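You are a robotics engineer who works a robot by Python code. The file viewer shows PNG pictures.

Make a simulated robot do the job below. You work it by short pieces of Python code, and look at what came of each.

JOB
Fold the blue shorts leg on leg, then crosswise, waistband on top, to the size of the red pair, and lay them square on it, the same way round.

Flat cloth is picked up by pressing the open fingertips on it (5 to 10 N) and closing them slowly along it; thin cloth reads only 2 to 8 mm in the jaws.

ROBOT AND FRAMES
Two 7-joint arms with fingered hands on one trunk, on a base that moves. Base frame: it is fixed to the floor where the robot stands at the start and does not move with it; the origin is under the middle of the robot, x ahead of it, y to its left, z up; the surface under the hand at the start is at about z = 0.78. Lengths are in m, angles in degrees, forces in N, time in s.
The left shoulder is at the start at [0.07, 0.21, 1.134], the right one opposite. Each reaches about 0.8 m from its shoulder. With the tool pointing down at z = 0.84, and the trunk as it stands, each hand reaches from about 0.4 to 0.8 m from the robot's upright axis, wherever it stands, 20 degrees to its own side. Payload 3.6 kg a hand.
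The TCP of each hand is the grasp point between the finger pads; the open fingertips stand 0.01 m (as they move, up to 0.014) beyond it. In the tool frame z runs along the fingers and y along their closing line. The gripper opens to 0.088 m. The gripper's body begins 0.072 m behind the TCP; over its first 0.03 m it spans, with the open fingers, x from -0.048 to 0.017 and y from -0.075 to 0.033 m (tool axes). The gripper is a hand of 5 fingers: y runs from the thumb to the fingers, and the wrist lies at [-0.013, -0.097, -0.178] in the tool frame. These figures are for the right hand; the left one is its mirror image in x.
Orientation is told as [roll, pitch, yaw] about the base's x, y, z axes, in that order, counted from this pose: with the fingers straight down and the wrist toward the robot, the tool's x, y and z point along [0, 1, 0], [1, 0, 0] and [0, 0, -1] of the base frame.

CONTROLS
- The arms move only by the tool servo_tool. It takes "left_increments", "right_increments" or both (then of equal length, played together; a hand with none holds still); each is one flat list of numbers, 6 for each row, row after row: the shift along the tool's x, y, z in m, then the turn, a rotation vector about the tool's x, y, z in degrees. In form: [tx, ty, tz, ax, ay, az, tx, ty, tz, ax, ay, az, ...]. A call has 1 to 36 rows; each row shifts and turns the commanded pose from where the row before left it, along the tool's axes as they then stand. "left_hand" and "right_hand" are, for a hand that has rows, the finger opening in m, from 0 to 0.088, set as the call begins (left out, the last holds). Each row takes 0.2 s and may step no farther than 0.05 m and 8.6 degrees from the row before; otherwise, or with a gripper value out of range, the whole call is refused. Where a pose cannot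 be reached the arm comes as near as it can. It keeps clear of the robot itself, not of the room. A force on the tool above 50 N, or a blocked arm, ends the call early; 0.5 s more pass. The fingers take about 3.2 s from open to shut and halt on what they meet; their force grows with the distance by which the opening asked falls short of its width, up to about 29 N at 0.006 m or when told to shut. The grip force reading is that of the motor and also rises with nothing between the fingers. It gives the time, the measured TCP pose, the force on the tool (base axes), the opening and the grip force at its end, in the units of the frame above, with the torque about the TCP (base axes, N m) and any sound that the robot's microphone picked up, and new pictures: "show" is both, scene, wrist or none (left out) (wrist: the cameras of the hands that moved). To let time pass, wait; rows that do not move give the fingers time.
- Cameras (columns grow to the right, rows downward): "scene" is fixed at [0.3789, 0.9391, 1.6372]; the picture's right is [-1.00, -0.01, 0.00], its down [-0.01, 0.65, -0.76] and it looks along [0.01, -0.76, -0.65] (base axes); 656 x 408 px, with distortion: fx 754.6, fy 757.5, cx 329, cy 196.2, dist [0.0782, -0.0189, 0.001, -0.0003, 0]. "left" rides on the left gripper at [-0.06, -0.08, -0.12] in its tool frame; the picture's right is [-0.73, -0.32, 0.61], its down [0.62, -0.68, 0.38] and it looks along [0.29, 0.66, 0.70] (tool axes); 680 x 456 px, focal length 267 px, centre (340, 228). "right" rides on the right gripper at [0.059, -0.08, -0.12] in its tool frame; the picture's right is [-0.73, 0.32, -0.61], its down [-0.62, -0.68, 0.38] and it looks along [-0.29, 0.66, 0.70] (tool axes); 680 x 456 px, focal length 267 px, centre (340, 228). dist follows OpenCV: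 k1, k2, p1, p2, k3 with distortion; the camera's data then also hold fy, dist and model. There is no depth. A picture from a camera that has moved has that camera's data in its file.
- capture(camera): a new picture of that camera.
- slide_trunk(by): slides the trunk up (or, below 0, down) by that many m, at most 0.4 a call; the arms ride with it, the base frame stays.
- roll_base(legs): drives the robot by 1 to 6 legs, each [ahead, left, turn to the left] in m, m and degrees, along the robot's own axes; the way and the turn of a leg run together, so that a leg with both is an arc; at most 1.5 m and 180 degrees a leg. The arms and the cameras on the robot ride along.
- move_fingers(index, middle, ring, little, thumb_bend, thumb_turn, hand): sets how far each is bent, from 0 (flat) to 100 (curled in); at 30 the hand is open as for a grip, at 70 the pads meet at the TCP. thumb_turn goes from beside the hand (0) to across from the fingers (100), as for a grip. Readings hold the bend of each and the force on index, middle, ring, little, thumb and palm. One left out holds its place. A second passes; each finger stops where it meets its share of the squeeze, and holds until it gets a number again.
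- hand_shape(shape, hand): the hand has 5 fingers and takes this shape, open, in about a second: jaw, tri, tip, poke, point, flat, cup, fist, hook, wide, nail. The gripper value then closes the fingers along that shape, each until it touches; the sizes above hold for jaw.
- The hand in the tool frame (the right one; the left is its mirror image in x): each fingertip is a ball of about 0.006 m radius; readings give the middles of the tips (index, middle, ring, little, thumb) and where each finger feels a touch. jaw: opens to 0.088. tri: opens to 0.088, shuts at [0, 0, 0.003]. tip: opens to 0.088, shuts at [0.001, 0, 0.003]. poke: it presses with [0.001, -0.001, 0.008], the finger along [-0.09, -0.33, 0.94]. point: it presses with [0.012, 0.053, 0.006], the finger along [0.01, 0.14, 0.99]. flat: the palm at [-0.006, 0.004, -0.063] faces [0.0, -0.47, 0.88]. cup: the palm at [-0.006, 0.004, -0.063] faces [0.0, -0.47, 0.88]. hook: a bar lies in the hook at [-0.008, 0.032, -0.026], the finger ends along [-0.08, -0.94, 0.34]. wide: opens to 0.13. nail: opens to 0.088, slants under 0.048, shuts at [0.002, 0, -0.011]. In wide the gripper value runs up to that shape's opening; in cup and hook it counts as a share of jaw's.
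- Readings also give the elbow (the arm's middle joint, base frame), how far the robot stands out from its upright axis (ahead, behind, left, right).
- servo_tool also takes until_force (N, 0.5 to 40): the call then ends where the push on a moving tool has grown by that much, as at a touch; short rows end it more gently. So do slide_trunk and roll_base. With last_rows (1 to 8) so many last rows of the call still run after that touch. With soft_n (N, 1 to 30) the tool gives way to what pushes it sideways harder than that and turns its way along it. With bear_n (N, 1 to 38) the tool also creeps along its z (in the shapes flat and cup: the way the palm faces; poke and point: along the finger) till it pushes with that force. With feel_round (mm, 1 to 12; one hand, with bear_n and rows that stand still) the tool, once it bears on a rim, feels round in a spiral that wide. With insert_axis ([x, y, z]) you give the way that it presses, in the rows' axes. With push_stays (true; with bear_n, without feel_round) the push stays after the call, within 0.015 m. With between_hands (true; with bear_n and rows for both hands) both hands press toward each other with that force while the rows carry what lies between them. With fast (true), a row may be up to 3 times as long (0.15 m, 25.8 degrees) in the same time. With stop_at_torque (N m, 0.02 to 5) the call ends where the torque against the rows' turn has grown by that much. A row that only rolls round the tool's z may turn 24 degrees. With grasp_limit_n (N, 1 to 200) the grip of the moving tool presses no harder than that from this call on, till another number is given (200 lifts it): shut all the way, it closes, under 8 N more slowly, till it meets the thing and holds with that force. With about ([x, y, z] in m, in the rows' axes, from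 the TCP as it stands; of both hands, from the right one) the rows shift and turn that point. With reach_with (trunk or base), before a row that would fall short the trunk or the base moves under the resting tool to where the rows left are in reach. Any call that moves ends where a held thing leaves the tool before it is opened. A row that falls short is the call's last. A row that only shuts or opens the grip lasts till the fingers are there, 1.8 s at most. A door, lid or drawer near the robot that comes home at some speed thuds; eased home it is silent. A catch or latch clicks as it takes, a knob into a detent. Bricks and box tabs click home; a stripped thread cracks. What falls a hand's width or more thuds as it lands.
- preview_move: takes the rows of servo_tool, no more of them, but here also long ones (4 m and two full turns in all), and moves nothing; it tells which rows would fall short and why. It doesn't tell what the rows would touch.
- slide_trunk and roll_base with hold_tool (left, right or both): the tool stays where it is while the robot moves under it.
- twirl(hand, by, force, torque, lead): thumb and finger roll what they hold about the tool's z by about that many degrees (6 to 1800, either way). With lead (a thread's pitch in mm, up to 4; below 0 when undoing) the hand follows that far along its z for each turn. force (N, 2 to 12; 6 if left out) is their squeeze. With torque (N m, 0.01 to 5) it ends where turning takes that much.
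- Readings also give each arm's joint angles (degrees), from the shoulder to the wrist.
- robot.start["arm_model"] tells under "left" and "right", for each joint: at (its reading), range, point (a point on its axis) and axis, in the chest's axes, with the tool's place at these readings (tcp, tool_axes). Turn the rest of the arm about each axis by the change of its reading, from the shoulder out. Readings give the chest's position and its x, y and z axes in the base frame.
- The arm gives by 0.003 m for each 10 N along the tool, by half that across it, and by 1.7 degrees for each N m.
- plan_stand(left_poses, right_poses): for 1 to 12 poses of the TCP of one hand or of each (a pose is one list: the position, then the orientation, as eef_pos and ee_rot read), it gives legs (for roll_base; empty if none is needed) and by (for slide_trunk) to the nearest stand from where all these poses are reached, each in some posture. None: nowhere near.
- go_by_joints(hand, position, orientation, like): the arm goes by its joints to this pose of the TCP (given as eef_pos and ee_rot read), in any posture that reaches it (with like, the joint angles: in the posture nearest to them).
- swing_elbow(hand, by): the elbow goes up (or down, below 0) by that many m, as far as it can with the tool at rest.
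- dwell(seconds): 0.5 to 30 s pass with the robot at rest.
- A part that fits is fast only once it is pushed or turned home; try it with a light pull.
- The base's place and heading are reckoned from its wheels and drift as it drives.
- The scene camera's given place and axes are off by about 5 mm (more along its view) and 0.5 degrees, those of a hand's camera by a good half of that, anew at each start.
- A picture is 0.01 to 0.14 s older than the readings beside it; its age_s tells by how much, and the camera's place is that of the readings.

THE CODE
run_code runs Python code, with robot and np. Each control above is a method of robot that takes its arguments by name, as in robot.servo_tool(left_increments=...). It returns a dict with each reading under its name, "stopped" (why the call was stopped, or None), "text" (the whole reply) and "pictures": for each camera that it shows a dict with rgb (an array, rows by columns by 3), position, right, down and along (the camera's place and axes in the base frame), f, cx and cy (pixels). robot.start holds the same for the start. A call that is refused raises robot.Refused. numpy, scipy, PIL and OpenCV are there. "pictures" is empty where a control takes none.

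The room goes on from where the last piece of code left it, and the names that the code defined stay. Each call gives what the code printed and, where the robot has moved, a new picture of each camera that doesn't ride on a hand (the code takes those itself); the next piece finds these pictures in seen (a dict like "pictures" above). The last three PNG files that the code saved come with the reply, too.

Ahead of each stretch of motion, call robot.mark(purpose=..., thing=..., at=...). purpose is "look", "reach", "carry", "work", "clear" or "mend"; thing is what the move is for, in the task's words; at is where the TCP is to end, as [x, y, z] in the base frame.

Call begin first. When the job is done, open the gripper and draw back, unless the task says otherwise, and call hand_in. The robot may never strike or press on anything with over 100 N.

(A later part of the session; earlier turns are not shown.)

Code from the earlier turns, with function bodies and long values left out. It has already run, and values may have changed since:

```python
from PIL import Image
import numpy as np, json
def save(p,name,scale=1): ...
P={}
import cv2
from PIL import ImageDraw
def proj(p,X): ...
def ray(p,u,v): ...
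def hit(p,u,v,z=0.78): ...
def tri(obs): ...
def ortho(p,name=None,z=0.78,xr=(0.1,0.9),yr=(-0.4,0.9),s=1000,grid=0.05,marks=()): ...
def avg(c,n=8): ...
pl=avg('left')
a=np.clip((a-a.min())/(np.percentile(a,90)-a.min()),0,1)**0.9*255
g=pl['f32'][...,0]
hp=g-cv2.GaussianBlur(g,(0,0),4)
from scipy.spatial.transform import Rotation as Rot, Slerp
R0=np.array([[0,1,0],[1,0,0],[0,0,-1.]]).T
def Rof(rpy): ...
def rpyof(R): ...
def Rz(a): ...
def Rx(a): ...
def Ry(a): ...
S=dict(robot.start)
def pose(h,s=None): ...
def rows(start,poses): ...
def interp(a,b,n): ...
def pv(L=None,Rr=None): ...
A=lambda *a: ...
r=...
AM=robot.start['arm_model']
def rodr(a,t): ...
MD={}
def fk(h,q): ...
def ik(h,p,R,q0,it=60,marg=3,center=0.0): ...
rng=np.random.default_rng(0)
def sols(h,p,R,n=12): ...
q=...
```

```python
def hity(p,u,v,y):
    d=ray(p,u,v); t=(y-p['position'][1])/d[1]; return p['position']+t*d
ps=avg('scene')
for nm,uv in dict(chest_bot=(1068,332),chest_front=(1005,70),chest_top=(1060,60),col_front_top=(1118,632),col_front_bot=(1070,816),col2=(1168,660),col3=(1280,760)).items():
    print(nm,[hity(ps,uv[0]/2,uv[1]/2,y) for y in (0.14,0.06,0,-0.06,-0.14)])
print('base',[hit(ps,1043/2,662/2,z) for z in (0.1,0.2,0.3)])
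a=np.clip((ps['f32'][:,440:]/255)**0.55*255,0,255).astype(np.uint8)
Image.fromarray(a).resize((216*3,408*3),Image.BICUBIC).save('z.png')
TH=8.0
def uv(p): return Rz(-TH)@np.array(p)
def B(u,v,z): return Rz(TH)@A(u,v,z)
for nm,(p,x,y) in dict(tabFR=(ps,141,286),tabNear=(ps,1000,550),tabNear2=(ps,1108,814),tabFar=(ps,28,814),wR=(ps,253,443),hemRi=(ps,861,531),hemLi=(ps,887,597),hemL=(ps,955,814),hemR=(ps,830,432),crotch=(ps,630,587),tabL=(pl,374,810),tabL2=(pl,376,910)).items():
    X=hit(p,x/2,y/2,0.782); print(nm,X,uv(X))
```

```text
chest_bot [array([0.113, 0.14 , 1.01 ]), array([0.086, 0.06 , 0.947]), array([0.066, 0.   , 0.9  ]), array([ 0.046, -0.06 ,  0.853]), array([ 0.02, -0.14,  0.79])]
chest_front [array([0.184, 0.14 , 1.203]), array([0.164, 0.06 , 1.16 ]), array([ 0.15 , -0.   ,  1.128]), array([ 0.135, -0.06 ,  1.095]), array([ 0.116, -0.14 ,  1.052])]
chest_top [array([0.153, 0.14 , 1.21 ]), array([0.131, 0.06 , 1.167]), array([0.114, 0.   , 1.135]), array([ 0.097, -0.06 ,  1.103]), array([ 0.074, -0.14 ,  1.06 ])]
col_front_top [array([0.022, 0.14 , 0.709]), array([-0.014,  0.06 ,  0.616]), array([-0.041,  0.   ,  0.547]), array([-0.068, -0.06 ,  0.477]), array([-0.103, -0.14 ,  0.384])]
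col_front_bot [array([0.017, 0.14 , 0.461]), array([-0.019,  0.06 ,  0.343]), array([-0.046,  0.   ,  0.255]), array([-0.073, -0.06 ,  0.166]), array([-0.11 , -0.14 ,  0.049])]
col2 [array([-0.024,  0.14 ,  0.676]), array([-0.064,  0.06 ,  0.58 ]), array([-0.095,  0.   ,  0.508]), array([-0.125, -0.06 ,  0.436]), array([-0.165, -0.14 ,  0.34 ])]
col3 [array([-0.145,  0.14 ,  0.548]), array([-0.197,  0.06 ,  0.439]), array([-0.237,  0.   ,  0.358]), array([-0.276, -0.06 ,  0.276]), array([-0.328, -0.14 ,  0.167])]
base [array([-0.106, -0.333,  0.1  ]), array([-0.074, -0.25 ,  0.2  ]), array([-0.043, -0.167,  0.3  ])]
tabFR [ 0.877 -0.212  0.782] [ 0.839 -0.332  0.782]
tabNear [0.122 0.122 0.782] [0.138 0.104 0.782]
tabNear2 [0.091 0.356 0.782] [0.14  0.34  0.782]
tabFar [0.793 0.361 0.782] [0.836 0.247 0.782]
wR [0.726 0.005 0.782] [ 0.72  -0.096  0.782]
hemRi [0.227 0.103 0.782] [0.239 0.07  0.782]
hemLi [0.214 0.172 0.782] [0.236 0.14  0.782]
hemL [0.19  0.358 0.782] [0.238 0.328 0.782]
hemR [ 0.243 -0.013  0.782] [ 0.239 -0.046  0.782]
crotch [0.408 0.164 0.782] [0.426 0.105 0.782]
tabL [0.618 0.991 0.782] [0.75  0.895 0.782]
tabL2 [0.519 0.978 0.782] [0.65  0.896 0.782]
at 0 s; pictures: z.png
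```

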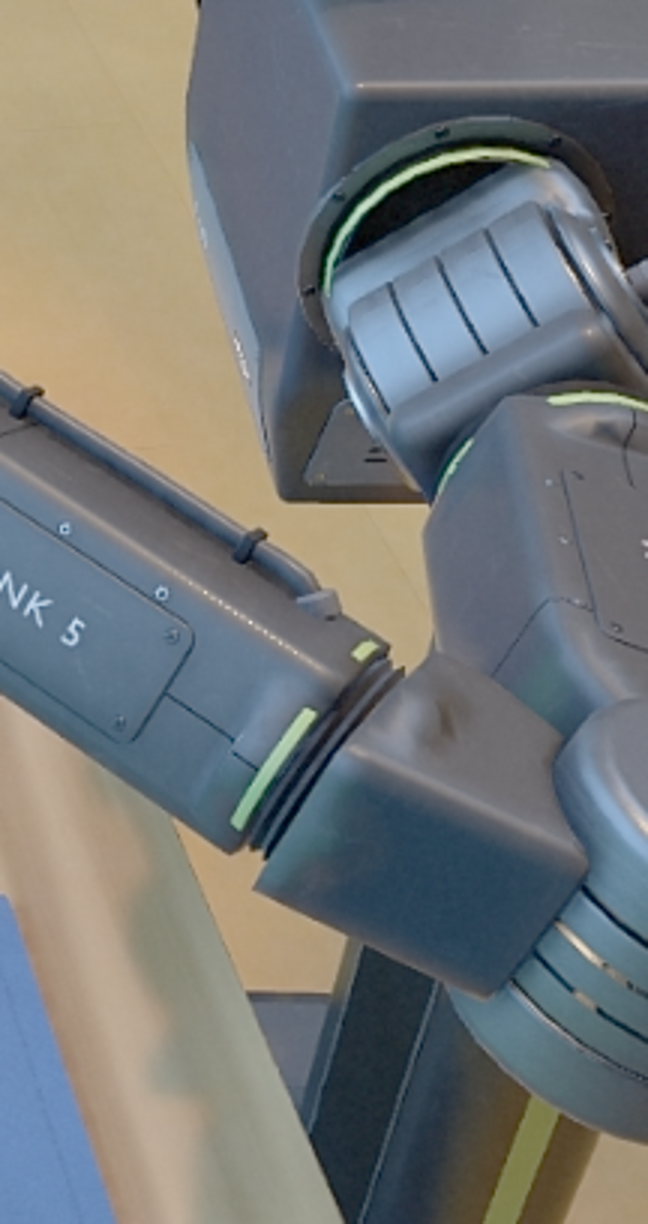

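```python
import itertools,time
def segd(a,b,c,d):
    t=np.linspace(0,1,8)[:,None]; X=a+(b-a)*t; Y=c+(d-c)*t
    return np.linalg.norm(X[:,None]-Y[None],axis=-1).min()
def boxd(a,b,lo=A(-.2,-.125,-.15),hi=A(.15,.125,.08)):
    X=a+(b-a)*np.linspace(0,1,8)[:,None]
    return np.linalg.norm(np.maximum(0,np.maximum(lo-X,X-hi)),axis=1).min()
def caps(h,q):
    x,T,pts,axs=fk(h,q)
    cam=x+T@A(0.059 if h=='right' else -0.059,-.08,-.12)
    return [(pts[1],pts[3],.06),(pts[3],pts[5],.05),(pts[5],x+T@A(0,-.01,-.07),.05),(x+T@A(0,0,-.05),x,.03),(cam,cam,.025)]
def selfclear(h,q):
    c=caps(h,q); return min(boxd(a,b)-r for a,b,r in c[1:])
def ikall(h,p,R,n=24):
    # analytic-ish sweep over swivel by random restarts
    return sols(h,p,R,n)
def torobot(st,p,R):
    u0,v0,ph,zc=st
    return Rz(-ph)@(np.array(p)-A(u0,v0,zc)),Rz(-ph)@R
def best(h,p,R,seeds):
    bs=None
    for q0 in seeds:
        q,e,a,pts=ik(h,p,R,q0,it=30)
        if e<0.002 and a<1:
            m=MD[h]; jm=min((q-m['rng'][:,0]).min(),(m['rng'][:,1]-q).min())
            sc=min(selfclear(h,q)*500,jm)
            if bs is None or sc>bs[0]: bs=(sc,q,jm)
    return bs
seedsL=[MD['left']['at'],A(60,60,-80,100,60,-40,0),A(60,30,-80,60,60,-40,-30),A(40,40,-60,120,20,-30,0)]
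seedsR=[A(100,60,-110,100,70,-60,20),A(60,60,-80,100,60,-40,0),A(60,30,-80,60,60,-40,-30),A(40,40,-60,120,20,-30,0)]
SEED={'left':seedsL,'right':seedsR}
def keyposes(cand):
    vc=0.102
    if cand==2:
        Rf=Ry(-15)@Rof([0,0,90]); Rn=Rof([0,0,-90])
    else:
        Rf=Ry(-15)@Rof([0,0,-90]); Rn=Rof([0,0,90])
    return vc,Rf,Rn
def evalst(cand,st,d,verbose=False):
    vc,Rf,Rn=keyposes(cand)
    hf,hn=('right','left') if cand==2 else ('left','right')
    keys=[(0,A(.695,vc-.165,.79),A(.275,vc-.26,.79),0),(0,A(.695,vc-d/2,.90),A(.275,vc-d/2,1.01),0),(d,A(.695,vc+.165,.81),A(.275,vc+.26,.81),-25)]
    sc=[]
    for dd,pf,pn,t in keys:
        s=(st[0],st[1]+dd,st[2],st[3])
        bf=best(hf,*torobot(s,pf,Rx(t)@Rf),SEED[hf]); bn=best(hn,*torobot(s,pn,Rx(t)@Rn),SEED[hn])
        if bf is None or bn is None: return -99
        cl=min(segd(a,b,c,e)-r-r2 for a,b,r in caps(hf,bf[1]) for c,e,r2 in caps(hn,bn[1]))
        if verbose: print(np.round(bf[1]),np.round(bn[1]),round(bf[0]),round(bn[0]),round(cl,3))
        sc.append(min(bf[0],bn[0],cl*500))
    return min(sc)
t0=time.time(); res=[]
for cand in (2,1):
  for ph in (0,15,30):
    for u0 in (-0.06,-0.02,0.02):
      for v0 in (-0.2,-0.1,0.0,0.1,0.2):
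        st=(u0,v0,ph if cand==2 else -ph,1.134)
        res.append((evalst(cand,st,0.22),cand,st))
res.sort(key=lambda x:-x[0]); print(time.time()-t0)
for r in res[:14]: print(r)
```

```text
6.87938380241394
(np.float64(19.019386648342085), 1, (0.02, 0.2, -30, 1.134))
(np.float64(17.04070721708925), 2, (0.02, -0.1, 30, 1.134))
(np.float64(11.150086215564158), 2, (0.02, 0.0, 15, 1.134))
(np.float64(9.156324816038534), 2, (-0.02, -0.1, 30, 1.134))
(np.float64(6.727703538766789), 2, (0.02, 0.0, 30, 1.134))
(np.float64(5.10210435864964), 1, (-0.02, 0.1, -30, 1.134))
(np.float64(4.82464629871609), 1, (0.02, 0.1, -15, 1.134))
(np.float64(4.0648886210455295), 2, (-0.02, 0.0, 30, 1.134))
(np.float64(3.937586714616196), 1, (0.02, 0.1, -30, 1.134))
(np.float64(3.062244073115796), 1, (0.02, 0.0, -15, 1.134))
(-99, 2, (-0.06, -0.2, 0, 1.134))
(-99, 2, (-0.06, -0.1, 0, 1.134))
(-99, 2, (-0.06, 0.0, 0, 1.134))
(-99, 2, (-0.06, 0.1, 0, 1.134))
at 0 s; pictures: none, as the robot has not moved
```

```python
def keyposes(cand):
    return 0.102,Ry(-TILT)@Rof([0,0,90]),Rof([0,0,-90])
def evalst(cand,st,d,verbose=False,tf=-20,tn=-30):
    vc,Rf,Rn=keyposes(cand)
    hf,hn='right','left'
    keys=[(0,A(.69,vc-.165,.79),A(.275,vc-.26,.79),0),(0,A(.69,vc-d/2,.90),A(.275,vc-d/2,1.0),0),(d,A(.69,vc+d/2,.90),A(.275,vc+d/2,1.0),0.3),(d,A(.69,vc+.165,.81),A(.275,vc+.26,.81),1)]
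    sc=[]
    for dd,pf,pn,t in keys:
        s=(st[0],st[1]+dd,st[2],st[3])
        bf=best(hf,*torobot(s,pf,Rx(t*tf)@Rf),SEED[hf]); bn=best(hn,*torobot(s,pn,Rx(t*tn)@Rn),SEED[hn])
        if bf is None or bn is None: return -99
        cl=min(segd(a,b,c,e)-r-r2 for a,b,r in caps(hf,bf[1]) for c,e,r2 in caps(hn,bn[1]))
        if verbose: print(np.round(bf[1]),np.round(bn[1]),round(bf[0]),round(bn[0]),round(selfclear(hn,bn[1]),3),round(cl,3))
        sc.append(min(bf[0],bn[0],cl*500,bf[1][3]-25))
    return min(sc)
res=[]
for TILT in (10,20):
 for d in (0.2,0.25):
  for ph in (15,22,30):
    for u0 in (-0.03,0,0.03):
      for v0 in (-0.08,-0.04,0.0,0.04):
       for zc in (1.134,1.18):
        st=(u0,v0,ph,zc)
        res.append((round(evalst(2,st,d),1),TILT,d,st))
res.sort(key=lambda x:-x[0])
for r in res[:25]: print(r)
TILT=res[0][1]; evalst(2,res[0][3],res[0][2],True)
```

```text
(np.float64(19.8), 20, 0.25, (0, -0.08, 30, 1.18))
(np.float64(19.2), 10, 0.25, (0, -0.08, 30, 1.134))
(np.float64(19.2), 20, 0.25, (0, -0.08, 30, 1.134))
(np.float64(18.3), 10, 0.25, (0, -0.08, 30, 1.18))
(np.float64(17.3), 20, 0.25, (-0.03, -0.08, 30, 1.18))
(np.float64(17.1), 20, 0.25, (-0.03, -0.04, 22, 1.134))
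(np.float64(17.1), 20, 0.25, (-0.03, -0.08, 30, 1.134))
(np.float64(16.0), 10, 0.25, (0, -0.04, 22, 1.134))
(np.float64(16.0), 20, 0.25, (0, -0.04, 22, 1.134))
(np.float64(15.9), 20, 0.25, (0, -0.04, 22, 1.18))
(np.float64(14.8), 20, 0.2, (0, -0.04, 22, 1.134))
(np.float64(14.6), 10, 0.2, (0.03, -0.04, 30, 1.18))
(np.float64(14.6), 20, 0.2, (0.03, -0.04, 30, 1.18))
(np.float64(14.3), 20, 0.25, (0, -0.08, 22, 1.134))
(np.float64(14.2), 10, 0.25, (0.03, -0.08, 30, 1.134))
(np.float64(14.2), 20, 0.25, (0, -0.08, 22, 1.18))
(np.float64(14.2), 20, 0.25, (0.03, -0.08, 30, 1.134))
(np.float64(14.1), 10, 0.25, (0.03, -0.08, 30, 1.18))
(np.float64(14.1), 20, 0.25, (0.03, -0.08, 30, 1.18))
(np.float64(13.9), 10, 0.2, (0.03, -0.08, 30, 1.134))
(np.float64(13.9), 20, 0.2, (0.03, -0.08, 30, 1.134))
(np.float64(13.8), 10, 0.2, (0.03, -0.08, 30, 1.18))
(np.float64(13.8), 20, 0.2, (0.03, -0.08, 30, 1.18))
(np.float64(13.7), 20, 0.2, (0, -0.04, 22, 1.18))
(np.float64(13.3), 20, 0.2, (0, -0.08, 30, 1.134))
[ 63.  53. -89.  68. 109. -28. -70.] [ 48.  -3. -95.  97.  62. -58. -23.] 53 20 0.075 0.163
[  86.   54. -105.   78.  106.  -32.  -52.] [ 109.   16. -107.  122.  118.  -36.  -29.] 42 22 0.072 0.154
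[  88.   51. -107.   77.  100.  -37.  -46.] [ 79.  23. -83. 123. 101. -55. -26.] 40 21 0.077 0.163
[  81.   32. -110.   58.   93.  -40.  -42.] [ 47.  40. -80.  94. 128. -61. -96.] 37 20 0.204 0.297
at 0 s; pictures: none, as the robot has not moved
```

```python
TILT=15
st=(-0.01,-0.02,22,0); d=0.23; vc=0.102
print(evalst(2,(st[0],st[1],st[2],1.134),d,True))
Rn=Rof([0,0,-90])
def T(p,R,dd=0): return torobot((st[0],st[1]+dd,st[2],0),p,R)
L=[T(A(.30,0.1,.98),Rof([0,0,-45])),T(A(.275,vc-.26,.86),Rn),T(A(.275,vc-.26,.79),Rn),T(A(.275,vc-.2,.92),Rn),T(A(.275,vc-d/2,1.0),Rn),T(A(.275,vc+.2,.92),Rx(-20)@Rn,d),T(A(.275,vc+.26,.81),Rx(-35)@Rn,d)]
for l in L: print(l[0],rpyof(l[1]))
print(pv(L=L)['text'])
```

```text
[ 73.  46. -94.  58. 123. -42. -81.] [ 50.  -8. -91.  97.  58. -62. -11.] 39 15 0.059 0.113
[ 87.  45. -96.  66. 115. -48. -63.] [ 115.   16. -103.  123.  118.  -36.  -17.] 33 21 0.067 0.121
[ 89.  42. -99.  65. 111. -51. -59.] [ 79.  21. -75. 125.  95. -60. -10.] 30 19 0.074 0.128
[  82.   23. -103.   45.  102.  -52.  -55.] [ 48.  49. -79. 108. 127. -51. -86.] 29 30 0.172 0.301
15.37523484297187
[ 0.332 -0.005  0.98 ] [  0.   0. -67.]
[ 0.213 -0.235  0.86 ] [   0.    0. -112.]
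[ 0.213 -0.235  0.79 ] [   0.    0. -112.]
[ 0.235 -0.179  0.92 ] [   0.    0. -112.]
[ 0.267 -0.1    1.   ] [   0.    0. -112.]
[ 0.299 -0.021  0.92 ] [  -0.  -20. -112.]
[0.321 0.034 0.81 ] [  -0.  -35. -112.]
every row is in reach
left fingertips at the last pose, as now bent (base frame): [[0.3, -0.003, 0.837], [0.313, -0.01, 0.836], [0.327, -0.013, 0.839], [0.343, -0.008, 0.851], [0.336, 0.071, 0.781]]
at 0 s; pictures: scene
```

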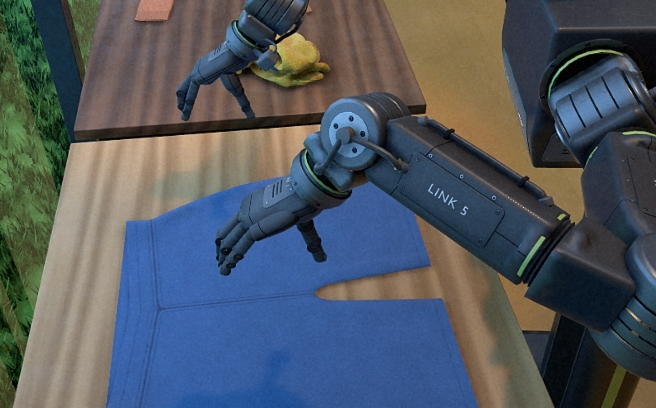

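```python
def upd(r,show=True):
    global S
    S={**S,**{k:v for k,v in r.items() if k not in('pictures','text')}}
    if show:
        print('stopped:',r.get('stopped'),'t',r.get('time_s'),'base',S['robot x, y, heading'],'chest',S['chest position'])
        for h in('left','right'):
            print(' ',h,A(*S[h+'_eef_pos']),S[h+'_ee_rot'],'F',S[h+'_contact_force'],'w',S[h+'_gripper_width'],'gf',S[h+'_finger_force'],'ff',S[h+'_finger forces'],'q',np.round(S[h+'_joint angles']))
    return r
robot.mark(purpose='reach',thing='right leg of the blue shorts',at=[float(x) for x in B(.275,vc-.26,.79)])
r=upd(robot.roll_base(legs=[[-0.012,-0.018,30]]))
print(r['text'])
P1={c:avg(c,4) for c in ['scene','left','right']}
for c in ['left','right']: save(P1[c],c+'1.png',2)
ortho(P1['left'],'o_left.png',yr=(-0.3,1.05))
```

```text
stopped: None t 1.9 base [-0.0071, -0.0198, 29.7] chest [-0.0056, -0.0184, 1.1336]
  left [0.213 0.504 1.045] [-0.1, 0.1, 29.8] F [-0.3, -0.6, -0.5] w 0.0878 gf 0.1 ff [0.0, 0.0, 0.0, 0.0, 0.1, 0.0] q [ 141.   85. -125.  124.   79.  -72.   40.]
  right [0.5   0.236 0.976] [-0.1, 0.1, 29.9] F [0.2, 0.8, -0.2] w 0.0878 gf 0.1 ff [0.0, 0.0, 0.0, 0.0, 0.1, 0.0] q [ 109.   23. -110.   99. -112.   68.  -96.]
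time_s: 1.9
left_eef_pos: [0.2126, 0.5038, 1.0449]
left_ee_rot: [-0.1, 0.1, 29.8]
left_contact_force: [-0.3, -0.6, -0.5]
left_moment: [0.09, -0.07, 0.03]
left_gripper_width: 0.0878
left_finger_force: 0.1
left_shape: jaw
left_bend: [30.0, 30.0, 30.0, 30.0, 30.0, 97.0]
left_finger forces: [0.0, 0.0, 0.0, 0.0, 0.1, 0.0]
left_fingertips: [[-0.0045, 0.0486, 0.0017], [0.0093, 0.0494, 0.0031], [0.0236, 0.0494, -0.0004], [0.0356, 0.0479, -0.0163], [-0.0006, -0.0499, 0.0009]]
left_joint angles: [141.3, 85.4, -124.9, 124.4, 79.0, -72.4, 40.3]
left_elbow: [-0.165, 0.482, 1.161]
right_eef_pos: [0.4996, 0.2363, 0.9763]
right_ee_rot: [-0.1, 0.1, 29.9]
right_contact_force: [0.2, 0.8, -0.2]
right_moment: [-0.08, 0.01, -0.02]
right_gripper_width: 0.0878
right_finger_force: 0.1
right_shape: jaw
right_bend: [30.0, 30.0, 30.0, 30.0, 30.0, 97.0]
right_finger forces: [0.0, 0.0, 0.0, 0.0, 0.1, 0.0]
right_fingertips: [[0.0049, 0.0486, 0.0012], [-0.0092, 0.0499, 0.0024], [-0.0232, 0.0495, -0.0005], [-0.0358, 0.0483, -0.0158], [0.0001, -0.0504, 0.0013]]
right_joint angles: [108.9, 22.6, -109.7, 99.0, -112.3, 67.5, -96.2]
right_elbow: [0.448, -0.109, 1.22]
trunk travel left (down, up): [-0.67, 0.27]
robot x, y, heading: [-0.0071, -0.0198, 29.7]
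stands out: [0.63, 0.27, 0.58, 0.37]
chest position: [-0.0056, -0.0184, 1.1336]
chest axes: [[0.8676, 0.4973, -0.0022], [-0.4973, 0.8676, -0.001], [0.0014, 0.002, 1.0]]
at 2 s; pictures: scene, left1.png, right1.png, o_left.png
```

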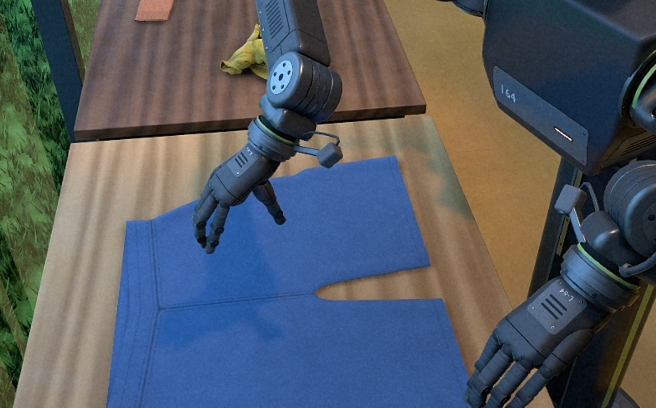

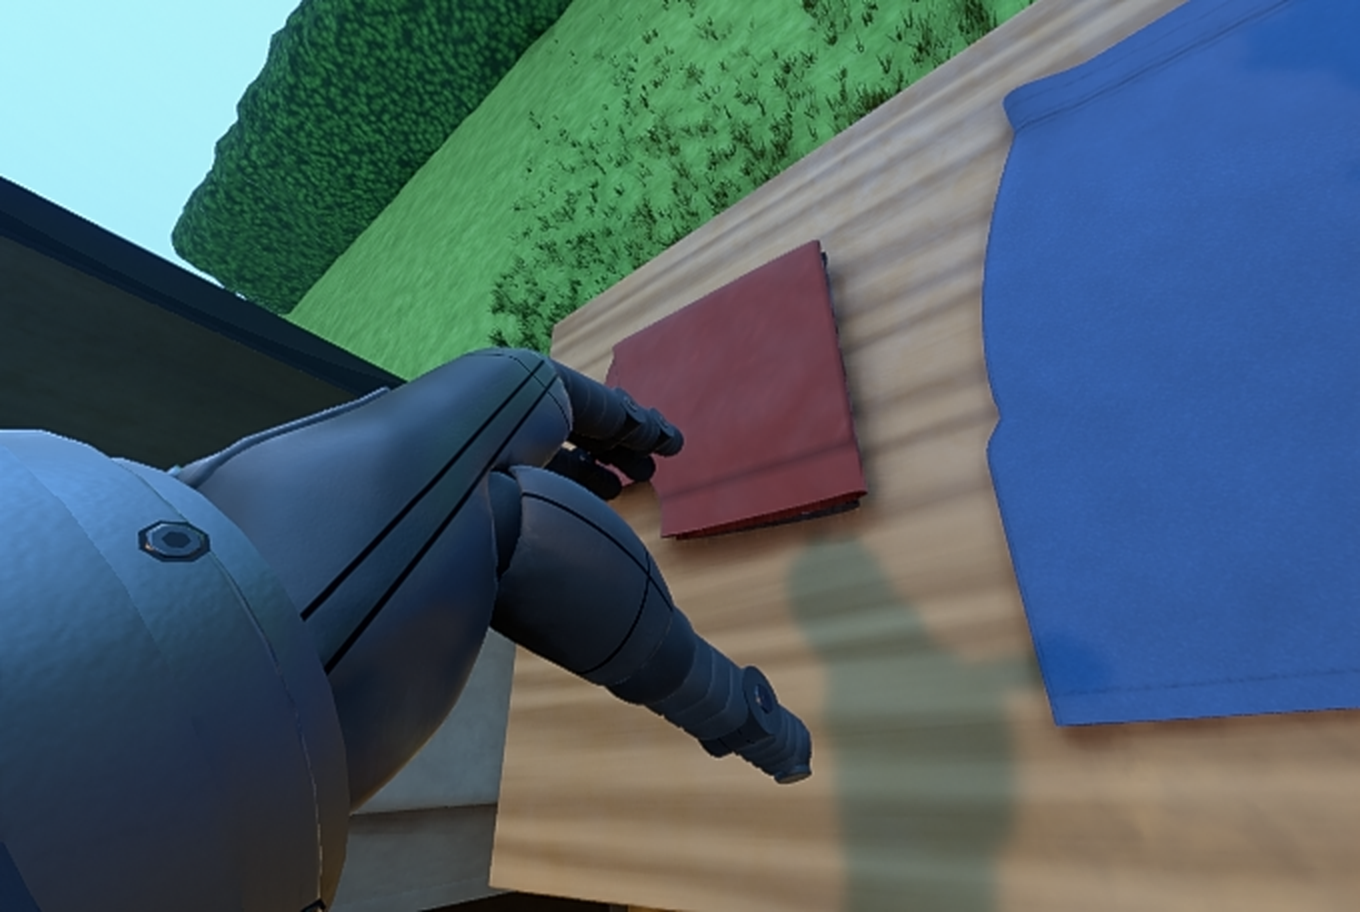

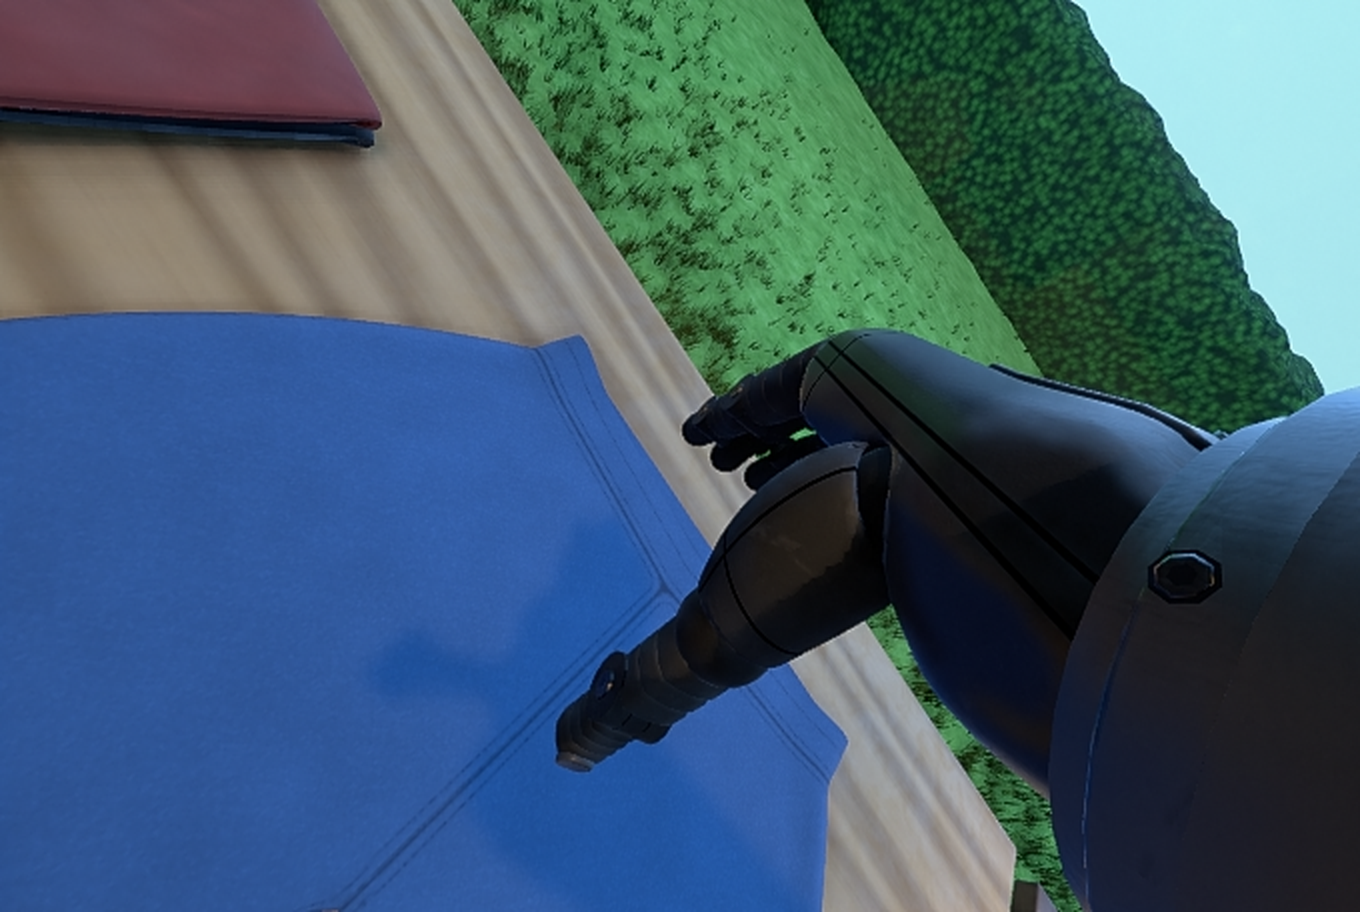

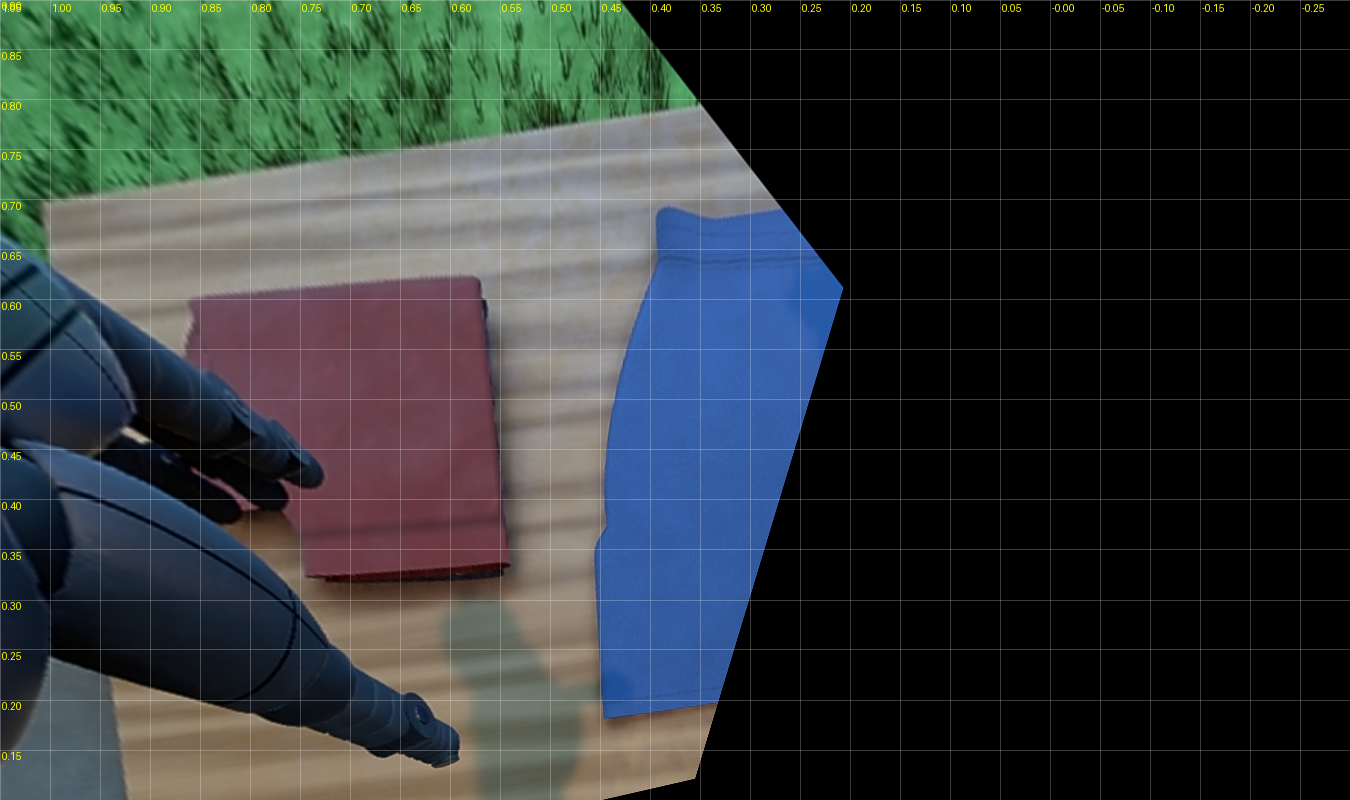

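```python
def crop(p,box,name,k=6,gam=0.7):
    a=p.get('f32',p['rgb'])[box[1]:box[3],box[0]:box[2]].astype(float)
    a=np.clip((a/255)**gam*255*1.15,0,255).astype(np.uint8)
    im=Image.fromarray(a).resize((a.shape[1]*k,a.shape[0]*k),Image.BICUBIC); d=ImageDraw.Draw(im,'RGBA')
    st_=10 if k>=5 else 20
    for x in range((box[0]//st_+1)*st_,box[2],st_):
        X=(x-box[0]+.5)*k; d.line([(X,0),(X,8)],fill=(255,255,0)); d.text((X-8,10),str(x),fill=(255,255,0))
    for y in range((box[1]//st_+1)*st_,box[3],st_):
        Y=(y-box[1]+.5)*k; d.line([(0,Y),(8,Y)],fill=(255,255,0)); d.text((10,Y-5),str(y),fill=(255,255,0))
    im.save(name)
def orthoT(p,name=None,z=0.782,ur=(0.15,0.8),vr=(-0.3,0.9),s=1100,grid=0.05,marks=(),gam=0.8):
    q=dict(p)
    for k in('position','right','down','along'): q[k]=Rz(-TH)@p[k]
    q['rgb']=np.clip((p.get('f32',p['rgb'])/255.)**gam*255,0,255).astype(np.uint8)
    return ortho(q,name,z,ur,vr,s,grid,marks)
P1={c:avg(c,10) for c in ['scene','left','right']}
crop(P1['left'],(280,110,450,280),'z.png')
crop(P1['right'],(0,0,220,100),'z2.png')
orthoT(P1['scene'],'z3.png',vr=(-0.3,0.4),s=1500)
```

```text
at 2 s; pictures: z.png, z2.png, z3.png
```

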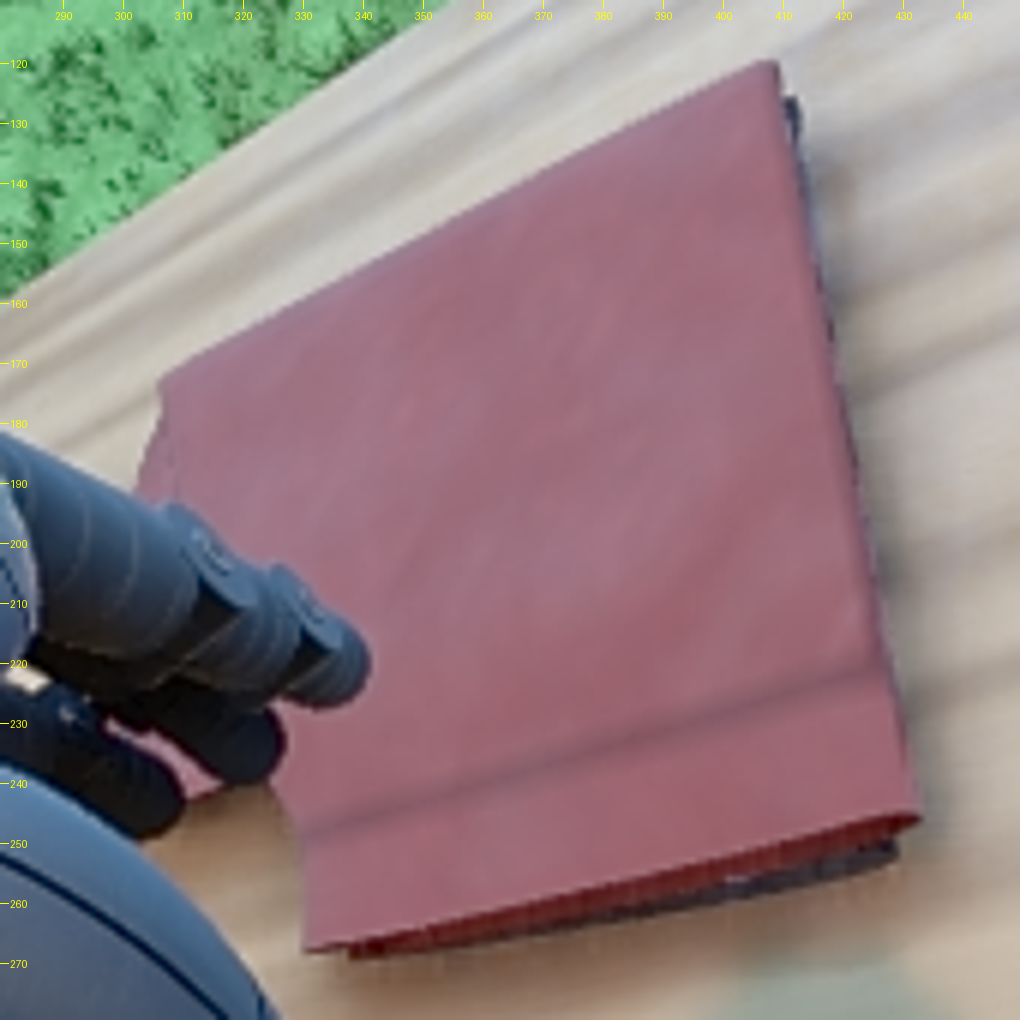

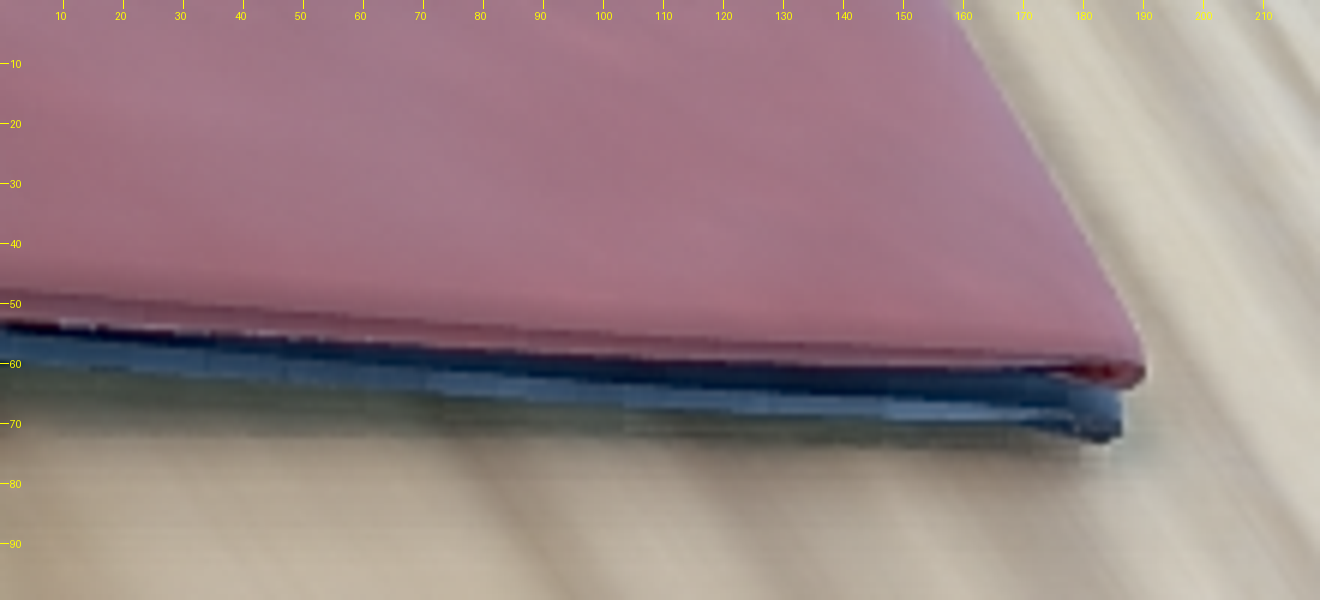

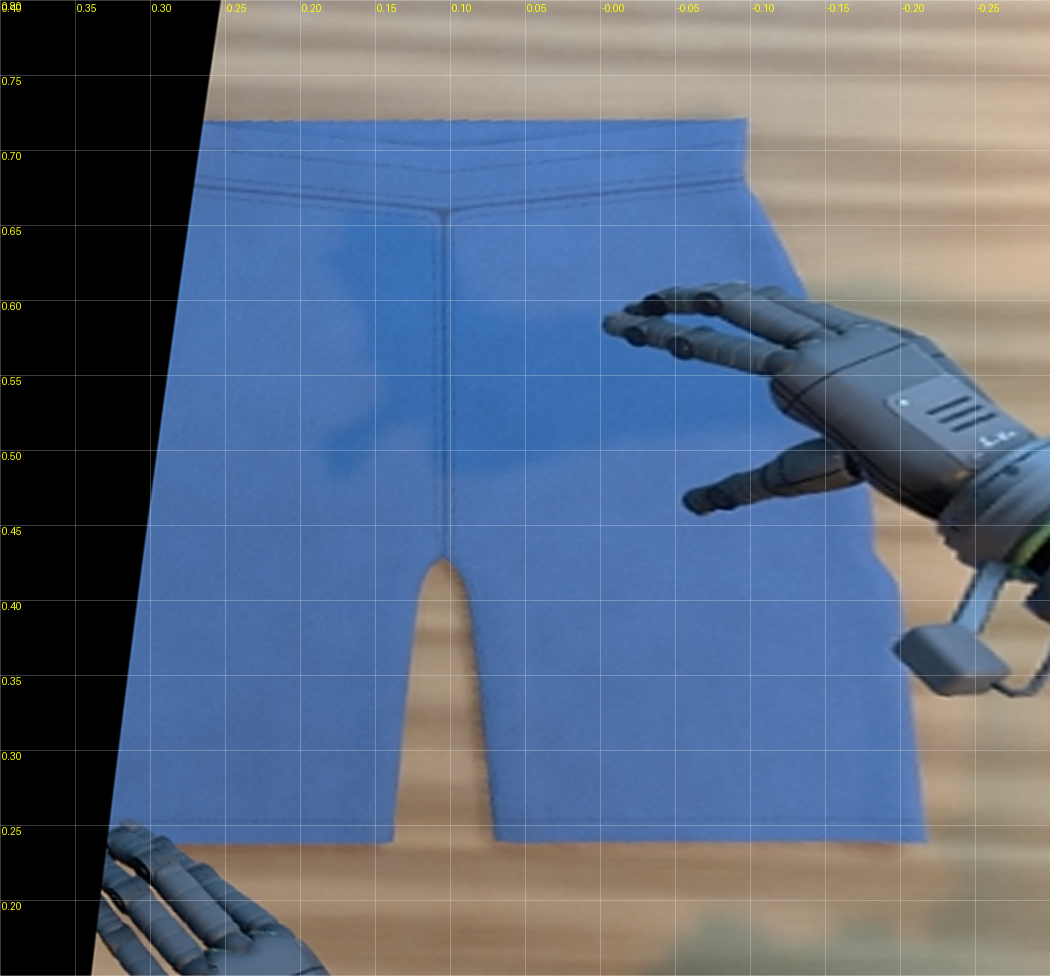

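```python
l1,r1,s1=P1['left'],P1['right'],P1['scene']
for nm,ob in dict(redFR=[(l1,408.5,120),(r1,189,58.5)],darkFRbot=[(l1,412.5,131),(r1,185,72.5)],redFL=[(l1,305.5,173.5),(pl,219,396.5)],wL=[(l1,502,50),(r1,290.5,167.5),(pl,368,231)],wLseam=[(l1,507,66),(r1,268,174),(pl,379,247)],wR=[(r1,423.5,370),(s1,126.5,221.5),(P['right'],274,202),(pl,541,55.5)],J=[(r1,332.5,295),(s1,159,308.5),(pl,477.5,169)]).items():
    X,e=tri(ob); print(nm,uv(X),e)
for z in (0.80,0.805,0.81):
    print(z,[ (n,uv(hit(l1,x,y,z))[:2]) for n,x,y in [('FR',409,119.5),('FL',305.5,173.5),('NR',432.5,245.5),('NLw',330,267.5),('hem',311,243),('hem2',324,239.5)]])
print('hemL',uv(hit(l1,1056/2,725/2,0.782)),'tabNL',uv(hit(l1,490/2,887/2,0.78)),'tabFL',uv(hit(l1,553/2,326/2,0.78)))
# wall
for x,y in [(0,178),(400,378),(0,240),(350,815),(497,803),(500,640)]:
    d_=Rz(-TH)@ray(l1,x/2,y/2); print((x,y),d_,uv(hit(l1,x/2,y/2,0.0)))
print(uv(l1['position']))
crop(l1,(0,60,340,456),'z.png',k=3,gam=0.5)
```

```text
redFR [0.655 0.472 0.816] [array([-1.2, -1.2]), array([-1.4,  2.1])]
darkFRbot [0.658 0.478 0.785] [array([-1.5, -1.5]), array([-1.7,  2.6])]
redFL [0.688 0.752 0.799] [array([0.1, 0.1]), array([-0.2,  0. ])]
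wL [0.718 0.297 0.795] [array([-0.7, -1.7]), array([-1.2,  2.9]), array([-1.3,  0.6])]
wLseam [0.68  0.301 0.789] [array([-0.2, -1.1]), array([-0.7,  2.5]), array([-1.5,  0.7])]
wR [ 0.721 -0.087  0.792] [array([-0.4,  2.6]), array([-1.8, -1.2]), array([-2.2,  0.5]), array([-1.8,  0.1])]
J [0.659 0.105 0.785] [array([-1.4,  2. ]), array([-0.4, -0.9]), array([-2.2,  0.1])]
0.8 [('FR', array([0.67 , 0.474])), ('FL', array([0.688, 0.751])), ('NR', array([0.399, 0.483])), ('NLw', array([0.416, 0.676])), ('hem', array([0.483, 0.726])), ('hem2', array([0.479, 0.691]))]
0.805 [('FR', array([0.664, 0.472])), ('FL', array([0.681, 0.746])), ('NR', array([0.396, 0.482])), ('NLw', array([0.413, 0.672])), ('hem', array([0.48 , 0.722])), ('hem2', array([0.476, 0.687]))]
0.81 [('FR', array([0.658, 0.471])), ('FL', array([0.675, 0.741])), ('NR', array([0.394, 0.481])), ('NLw', array([0.411, 0.668])), ('hem', array([0.476, 0.717])), ('hem2', array([0.473, 0.682]))]
hemL [0.242 0.416 0.782] tabNL [0.139 0.896 0.78 ] tabFL [0.828 0.901 0.78 ]
(0, 178) [0.583 0.797 0.158] [-4.06  -5.484  0.   ]
(400, 378) [ 0.565  0.773 -0.287] [2.526 3.525 0.   ]
(0, 240) [0.534 0.835 0.135] [-4.389 -6.841  0.   ]
(350, 815) [-0.045  0.901 -0.431] [0.108 2.819 0.   ]
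(497, 803) [-0.04   0.801 -0.597] [0.15  1.946 0.   ]
(500, 640) [ 0.192  0.802 -0.565] [0.626 2.036 0.   ]
[0.229 0.384 1.165]
at 2 s; pictures: z.png
```

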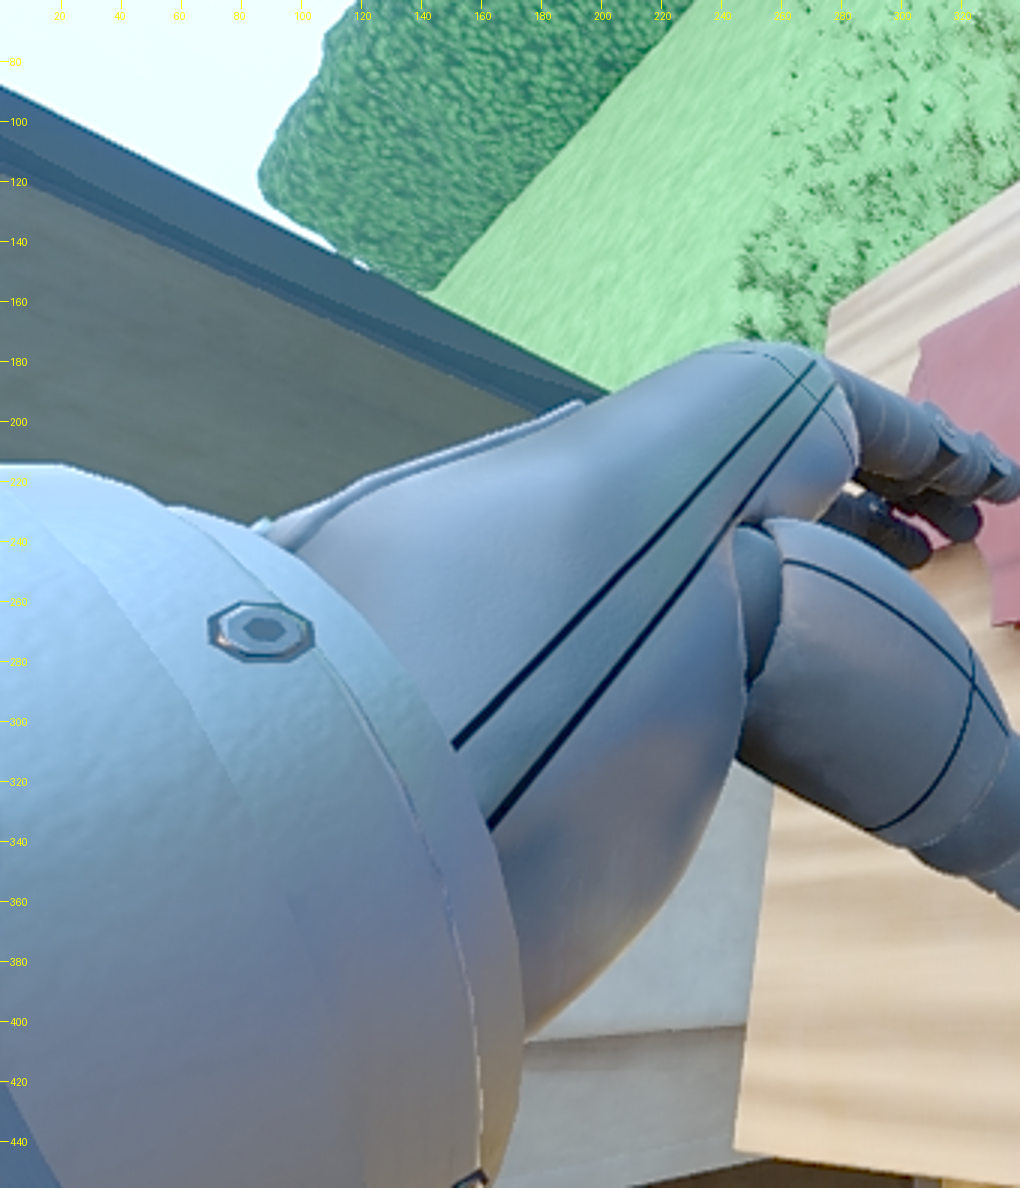

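```python
def W(u,v,z,R): return B(u,v,z),Rz(TH)@R
def chest(s=None):
    s=s or S; return A(*s['chest position']),np.array(s['chest axes']).T
def tochest(p,R,dv=A(0,0,0)):
    c,C=chest(); return C.T@(p-c-Rz(TH)@dv),C.T@R
for TILT in (5,10,15):
    Rf=Ry(-TILT)@Rof([0,0,90]); q=A(73,46,-94,58,123,-42,-81)
    print(TILT)
    for (v,z,t,dd) in [(-.052,.88,0,0),(-.052,.79,0,0),(0.0,.9,0,0),(.22,.9,-10,.23),(.27,.81,-25,.23)]:
        q,e,a,pts=ik('right',*tochest(*W(.69,v,z,Rx(t)@Rf),A(0,dd,0)),q); print('  ',np.round(q),round(e,4),round(a,1),pts[3])
TILT=10; Rf=Ry(-TILT)@Rof([0,0,90])
qg,e,a,_=ik('right',*tochest(*W(.69,-.052,.88,Rf)),A(73,46,-94,58,123,-42,-81))
q0=A(*S['right_joint angles']); c,C=chest()
for t in np.linspace(0,1,9):
    x,T_,pts,_=fk('right',q0+(qg-q0)*t); print(round(t,2),uv(c+C@x),uv(c+C@pts[5]))
L=[W(.30,.2,1.0,Rof([0,0,-20])),W(.29,0.0,.95,Rof([0,0,-65])),W(.27,-.175,.87,Rn),W(.27,-.175,.79,Rn),W(.27,-.1,.95,Rn),W(.27,0,1.03,Rn)]
print(pv(L=L)['text'])
```

```text
5
   [ 84.  43. -95.  53. 125. -60. -72.] 0.0001 0.0 [ 0.309 -0.401 -0.027]
   [ 74.  37. -93.  42. 129. -56. -83.] 0.0002 0.0 [ 0.318 -0.374 -0.075]
   [ 87.  37. -96.  51. 125. -59. -67.] 0.0001 0.0 [ 0.329 -0.374 -0.017]
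   [  91.   34. -102.   50.  119.  -63.  -62.] 0.0001 0.0 [ 0.338 -0.359 -0.002]
   [  80.    6. -107.   11.  115.  -67.  -69.] 0.0039 0.7 [ 0.369 -0.214 -0.061]
10
   [ 85.  47. -96.  61. 122. -53. -70.] 0.0 0.0 [ 0.297 -0.416 -0.024]
   [ 74.  41. -94.  51. 126. -48. -81.] 0.0001 0.0 [ 0.306 -0.393 -0.071]
   [ 88.  41. -98.  59. 121. -53. -65.] 0.0001 0.0 [ 0.319 -0.389 -0.013]
   [  92.   37. -103.   58.  115.  -57.  -59.] 0.0001 0.0 [ 0.329 -0.375  0.002]
   [  83.   14. -109.   30.  111.  -60.  -61.] 0.0001 0.0 [ 0.368 -0.257 -0.047]
15
   [ 85.  50. -97.  67. 119. -47. -69.] 0.0 0.0 [ 0.287 -0.427 -0.022]
   [ 74.  45. -95.  58. 123. -41. -79.] 0.0001 0.0 [ 0.296 -0.407 -0.068]
   [  89.   43. -100.   66.  117.  -46.  -63.] 0.0001 0.0 [ 0.31  -0.401 -0.01 ]
   [  93.   40. -105.   64.  111.  -51.  -57.] 0.0001 0.0 [ 0.32  -0.387  0.007]
   [  85.   19. -112.   42.  106.  -53.  -55.] 0.0001 0.0 [ 0.365 -0.284 -0.036]
0.0 [0.525 0.163 0.978] [0.44  0.115 1.156]
0.12 [0.471 0.197 0.974] [0.477 0.1   1.152]
0.25 [0.467 0.239 1.03 ] [0.514 0.079 1.145]
0.38 [0.539 0.252 1.097] [0.549 0.053 1.135]
0.5 [0.655 0.211 1.123] [0.582 0.022 1.123]
0.62 [0.757 0.124 1.084] [ 0.611 -0.014  1.108]
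0.75 [0.795 0.029 0.998] [ 0.636 -0.055  1.092]
0.88 [ 0.761 -0.034  0.914] [ 0.657 -0.1    1.075]
1.0 [ 0.69  -0.052  0.88 ] [ 0.671 -0.149  1.057]
every row is in reach
left fingertips at the last pose, as now bent (base frame): [[0.269, -0.013, 1.028], [0.283, -0.012, 1.027], [0.297, -0.01, 1.03], [0.309, -0.006, 1.046], [0.26, 0.086, 1.03]]
at 2 s; pictures: scene
```

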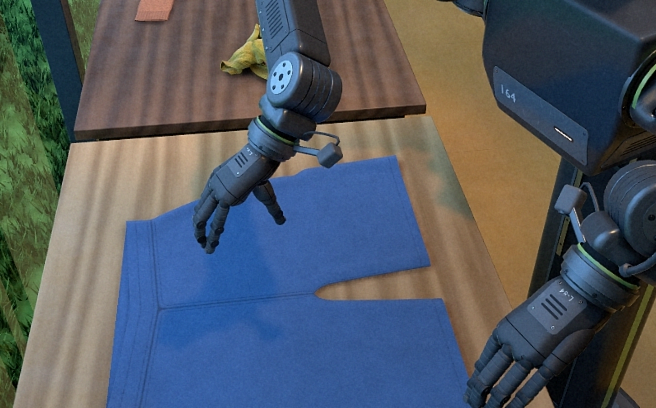

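```python
fl=lambda a:[float(x) for x in a]
p,R=W(.69,-.052,.87,Rf)
robot.mark(purpose='reach',thing='waistband corner of the blue shorts',at=fl(B(.69,-.052,.79)))
r=upd(robot.go_by_joints(hand='right',position=fl(p),orientation=fl(rpyof(R)),like=fl(qg)))
r2=avg('right',3); save(r2,'r.png',2)
orthoT(r2,'o.png',ur=(0.4,0.85),vr=(-0.25,0.5),s=1500)
```

```text
stopped: None t 6.9 base [-0.0071, -0.0197, 29.7] chest [-0.0048, -0.0189, 1.1349]
  left [0.213 0.503 1.045] [-0.1, 0.1, 29.8] F [-0.3, -0.2, -0.2] w 0.0878 gf 0.1 ff [0.0, 0.0, 0.0, 0.1, 0.0, 0.0] q [ 140.   86. -124.  124.   79.  -72.   40.]
  right [0.691 0.044 0.869] [-10.0, 0.0, 97.9] F [0.2, 0.1, 0.0] w 0.0878 gf 0.1 ff [0.0, 0.0, 0.1, 0.0, 0.0, 0.0] q [ 84.  47. -98.  61. 123. -51. -71.]
at 7 s; pictures: scene, r.png, o.png
```

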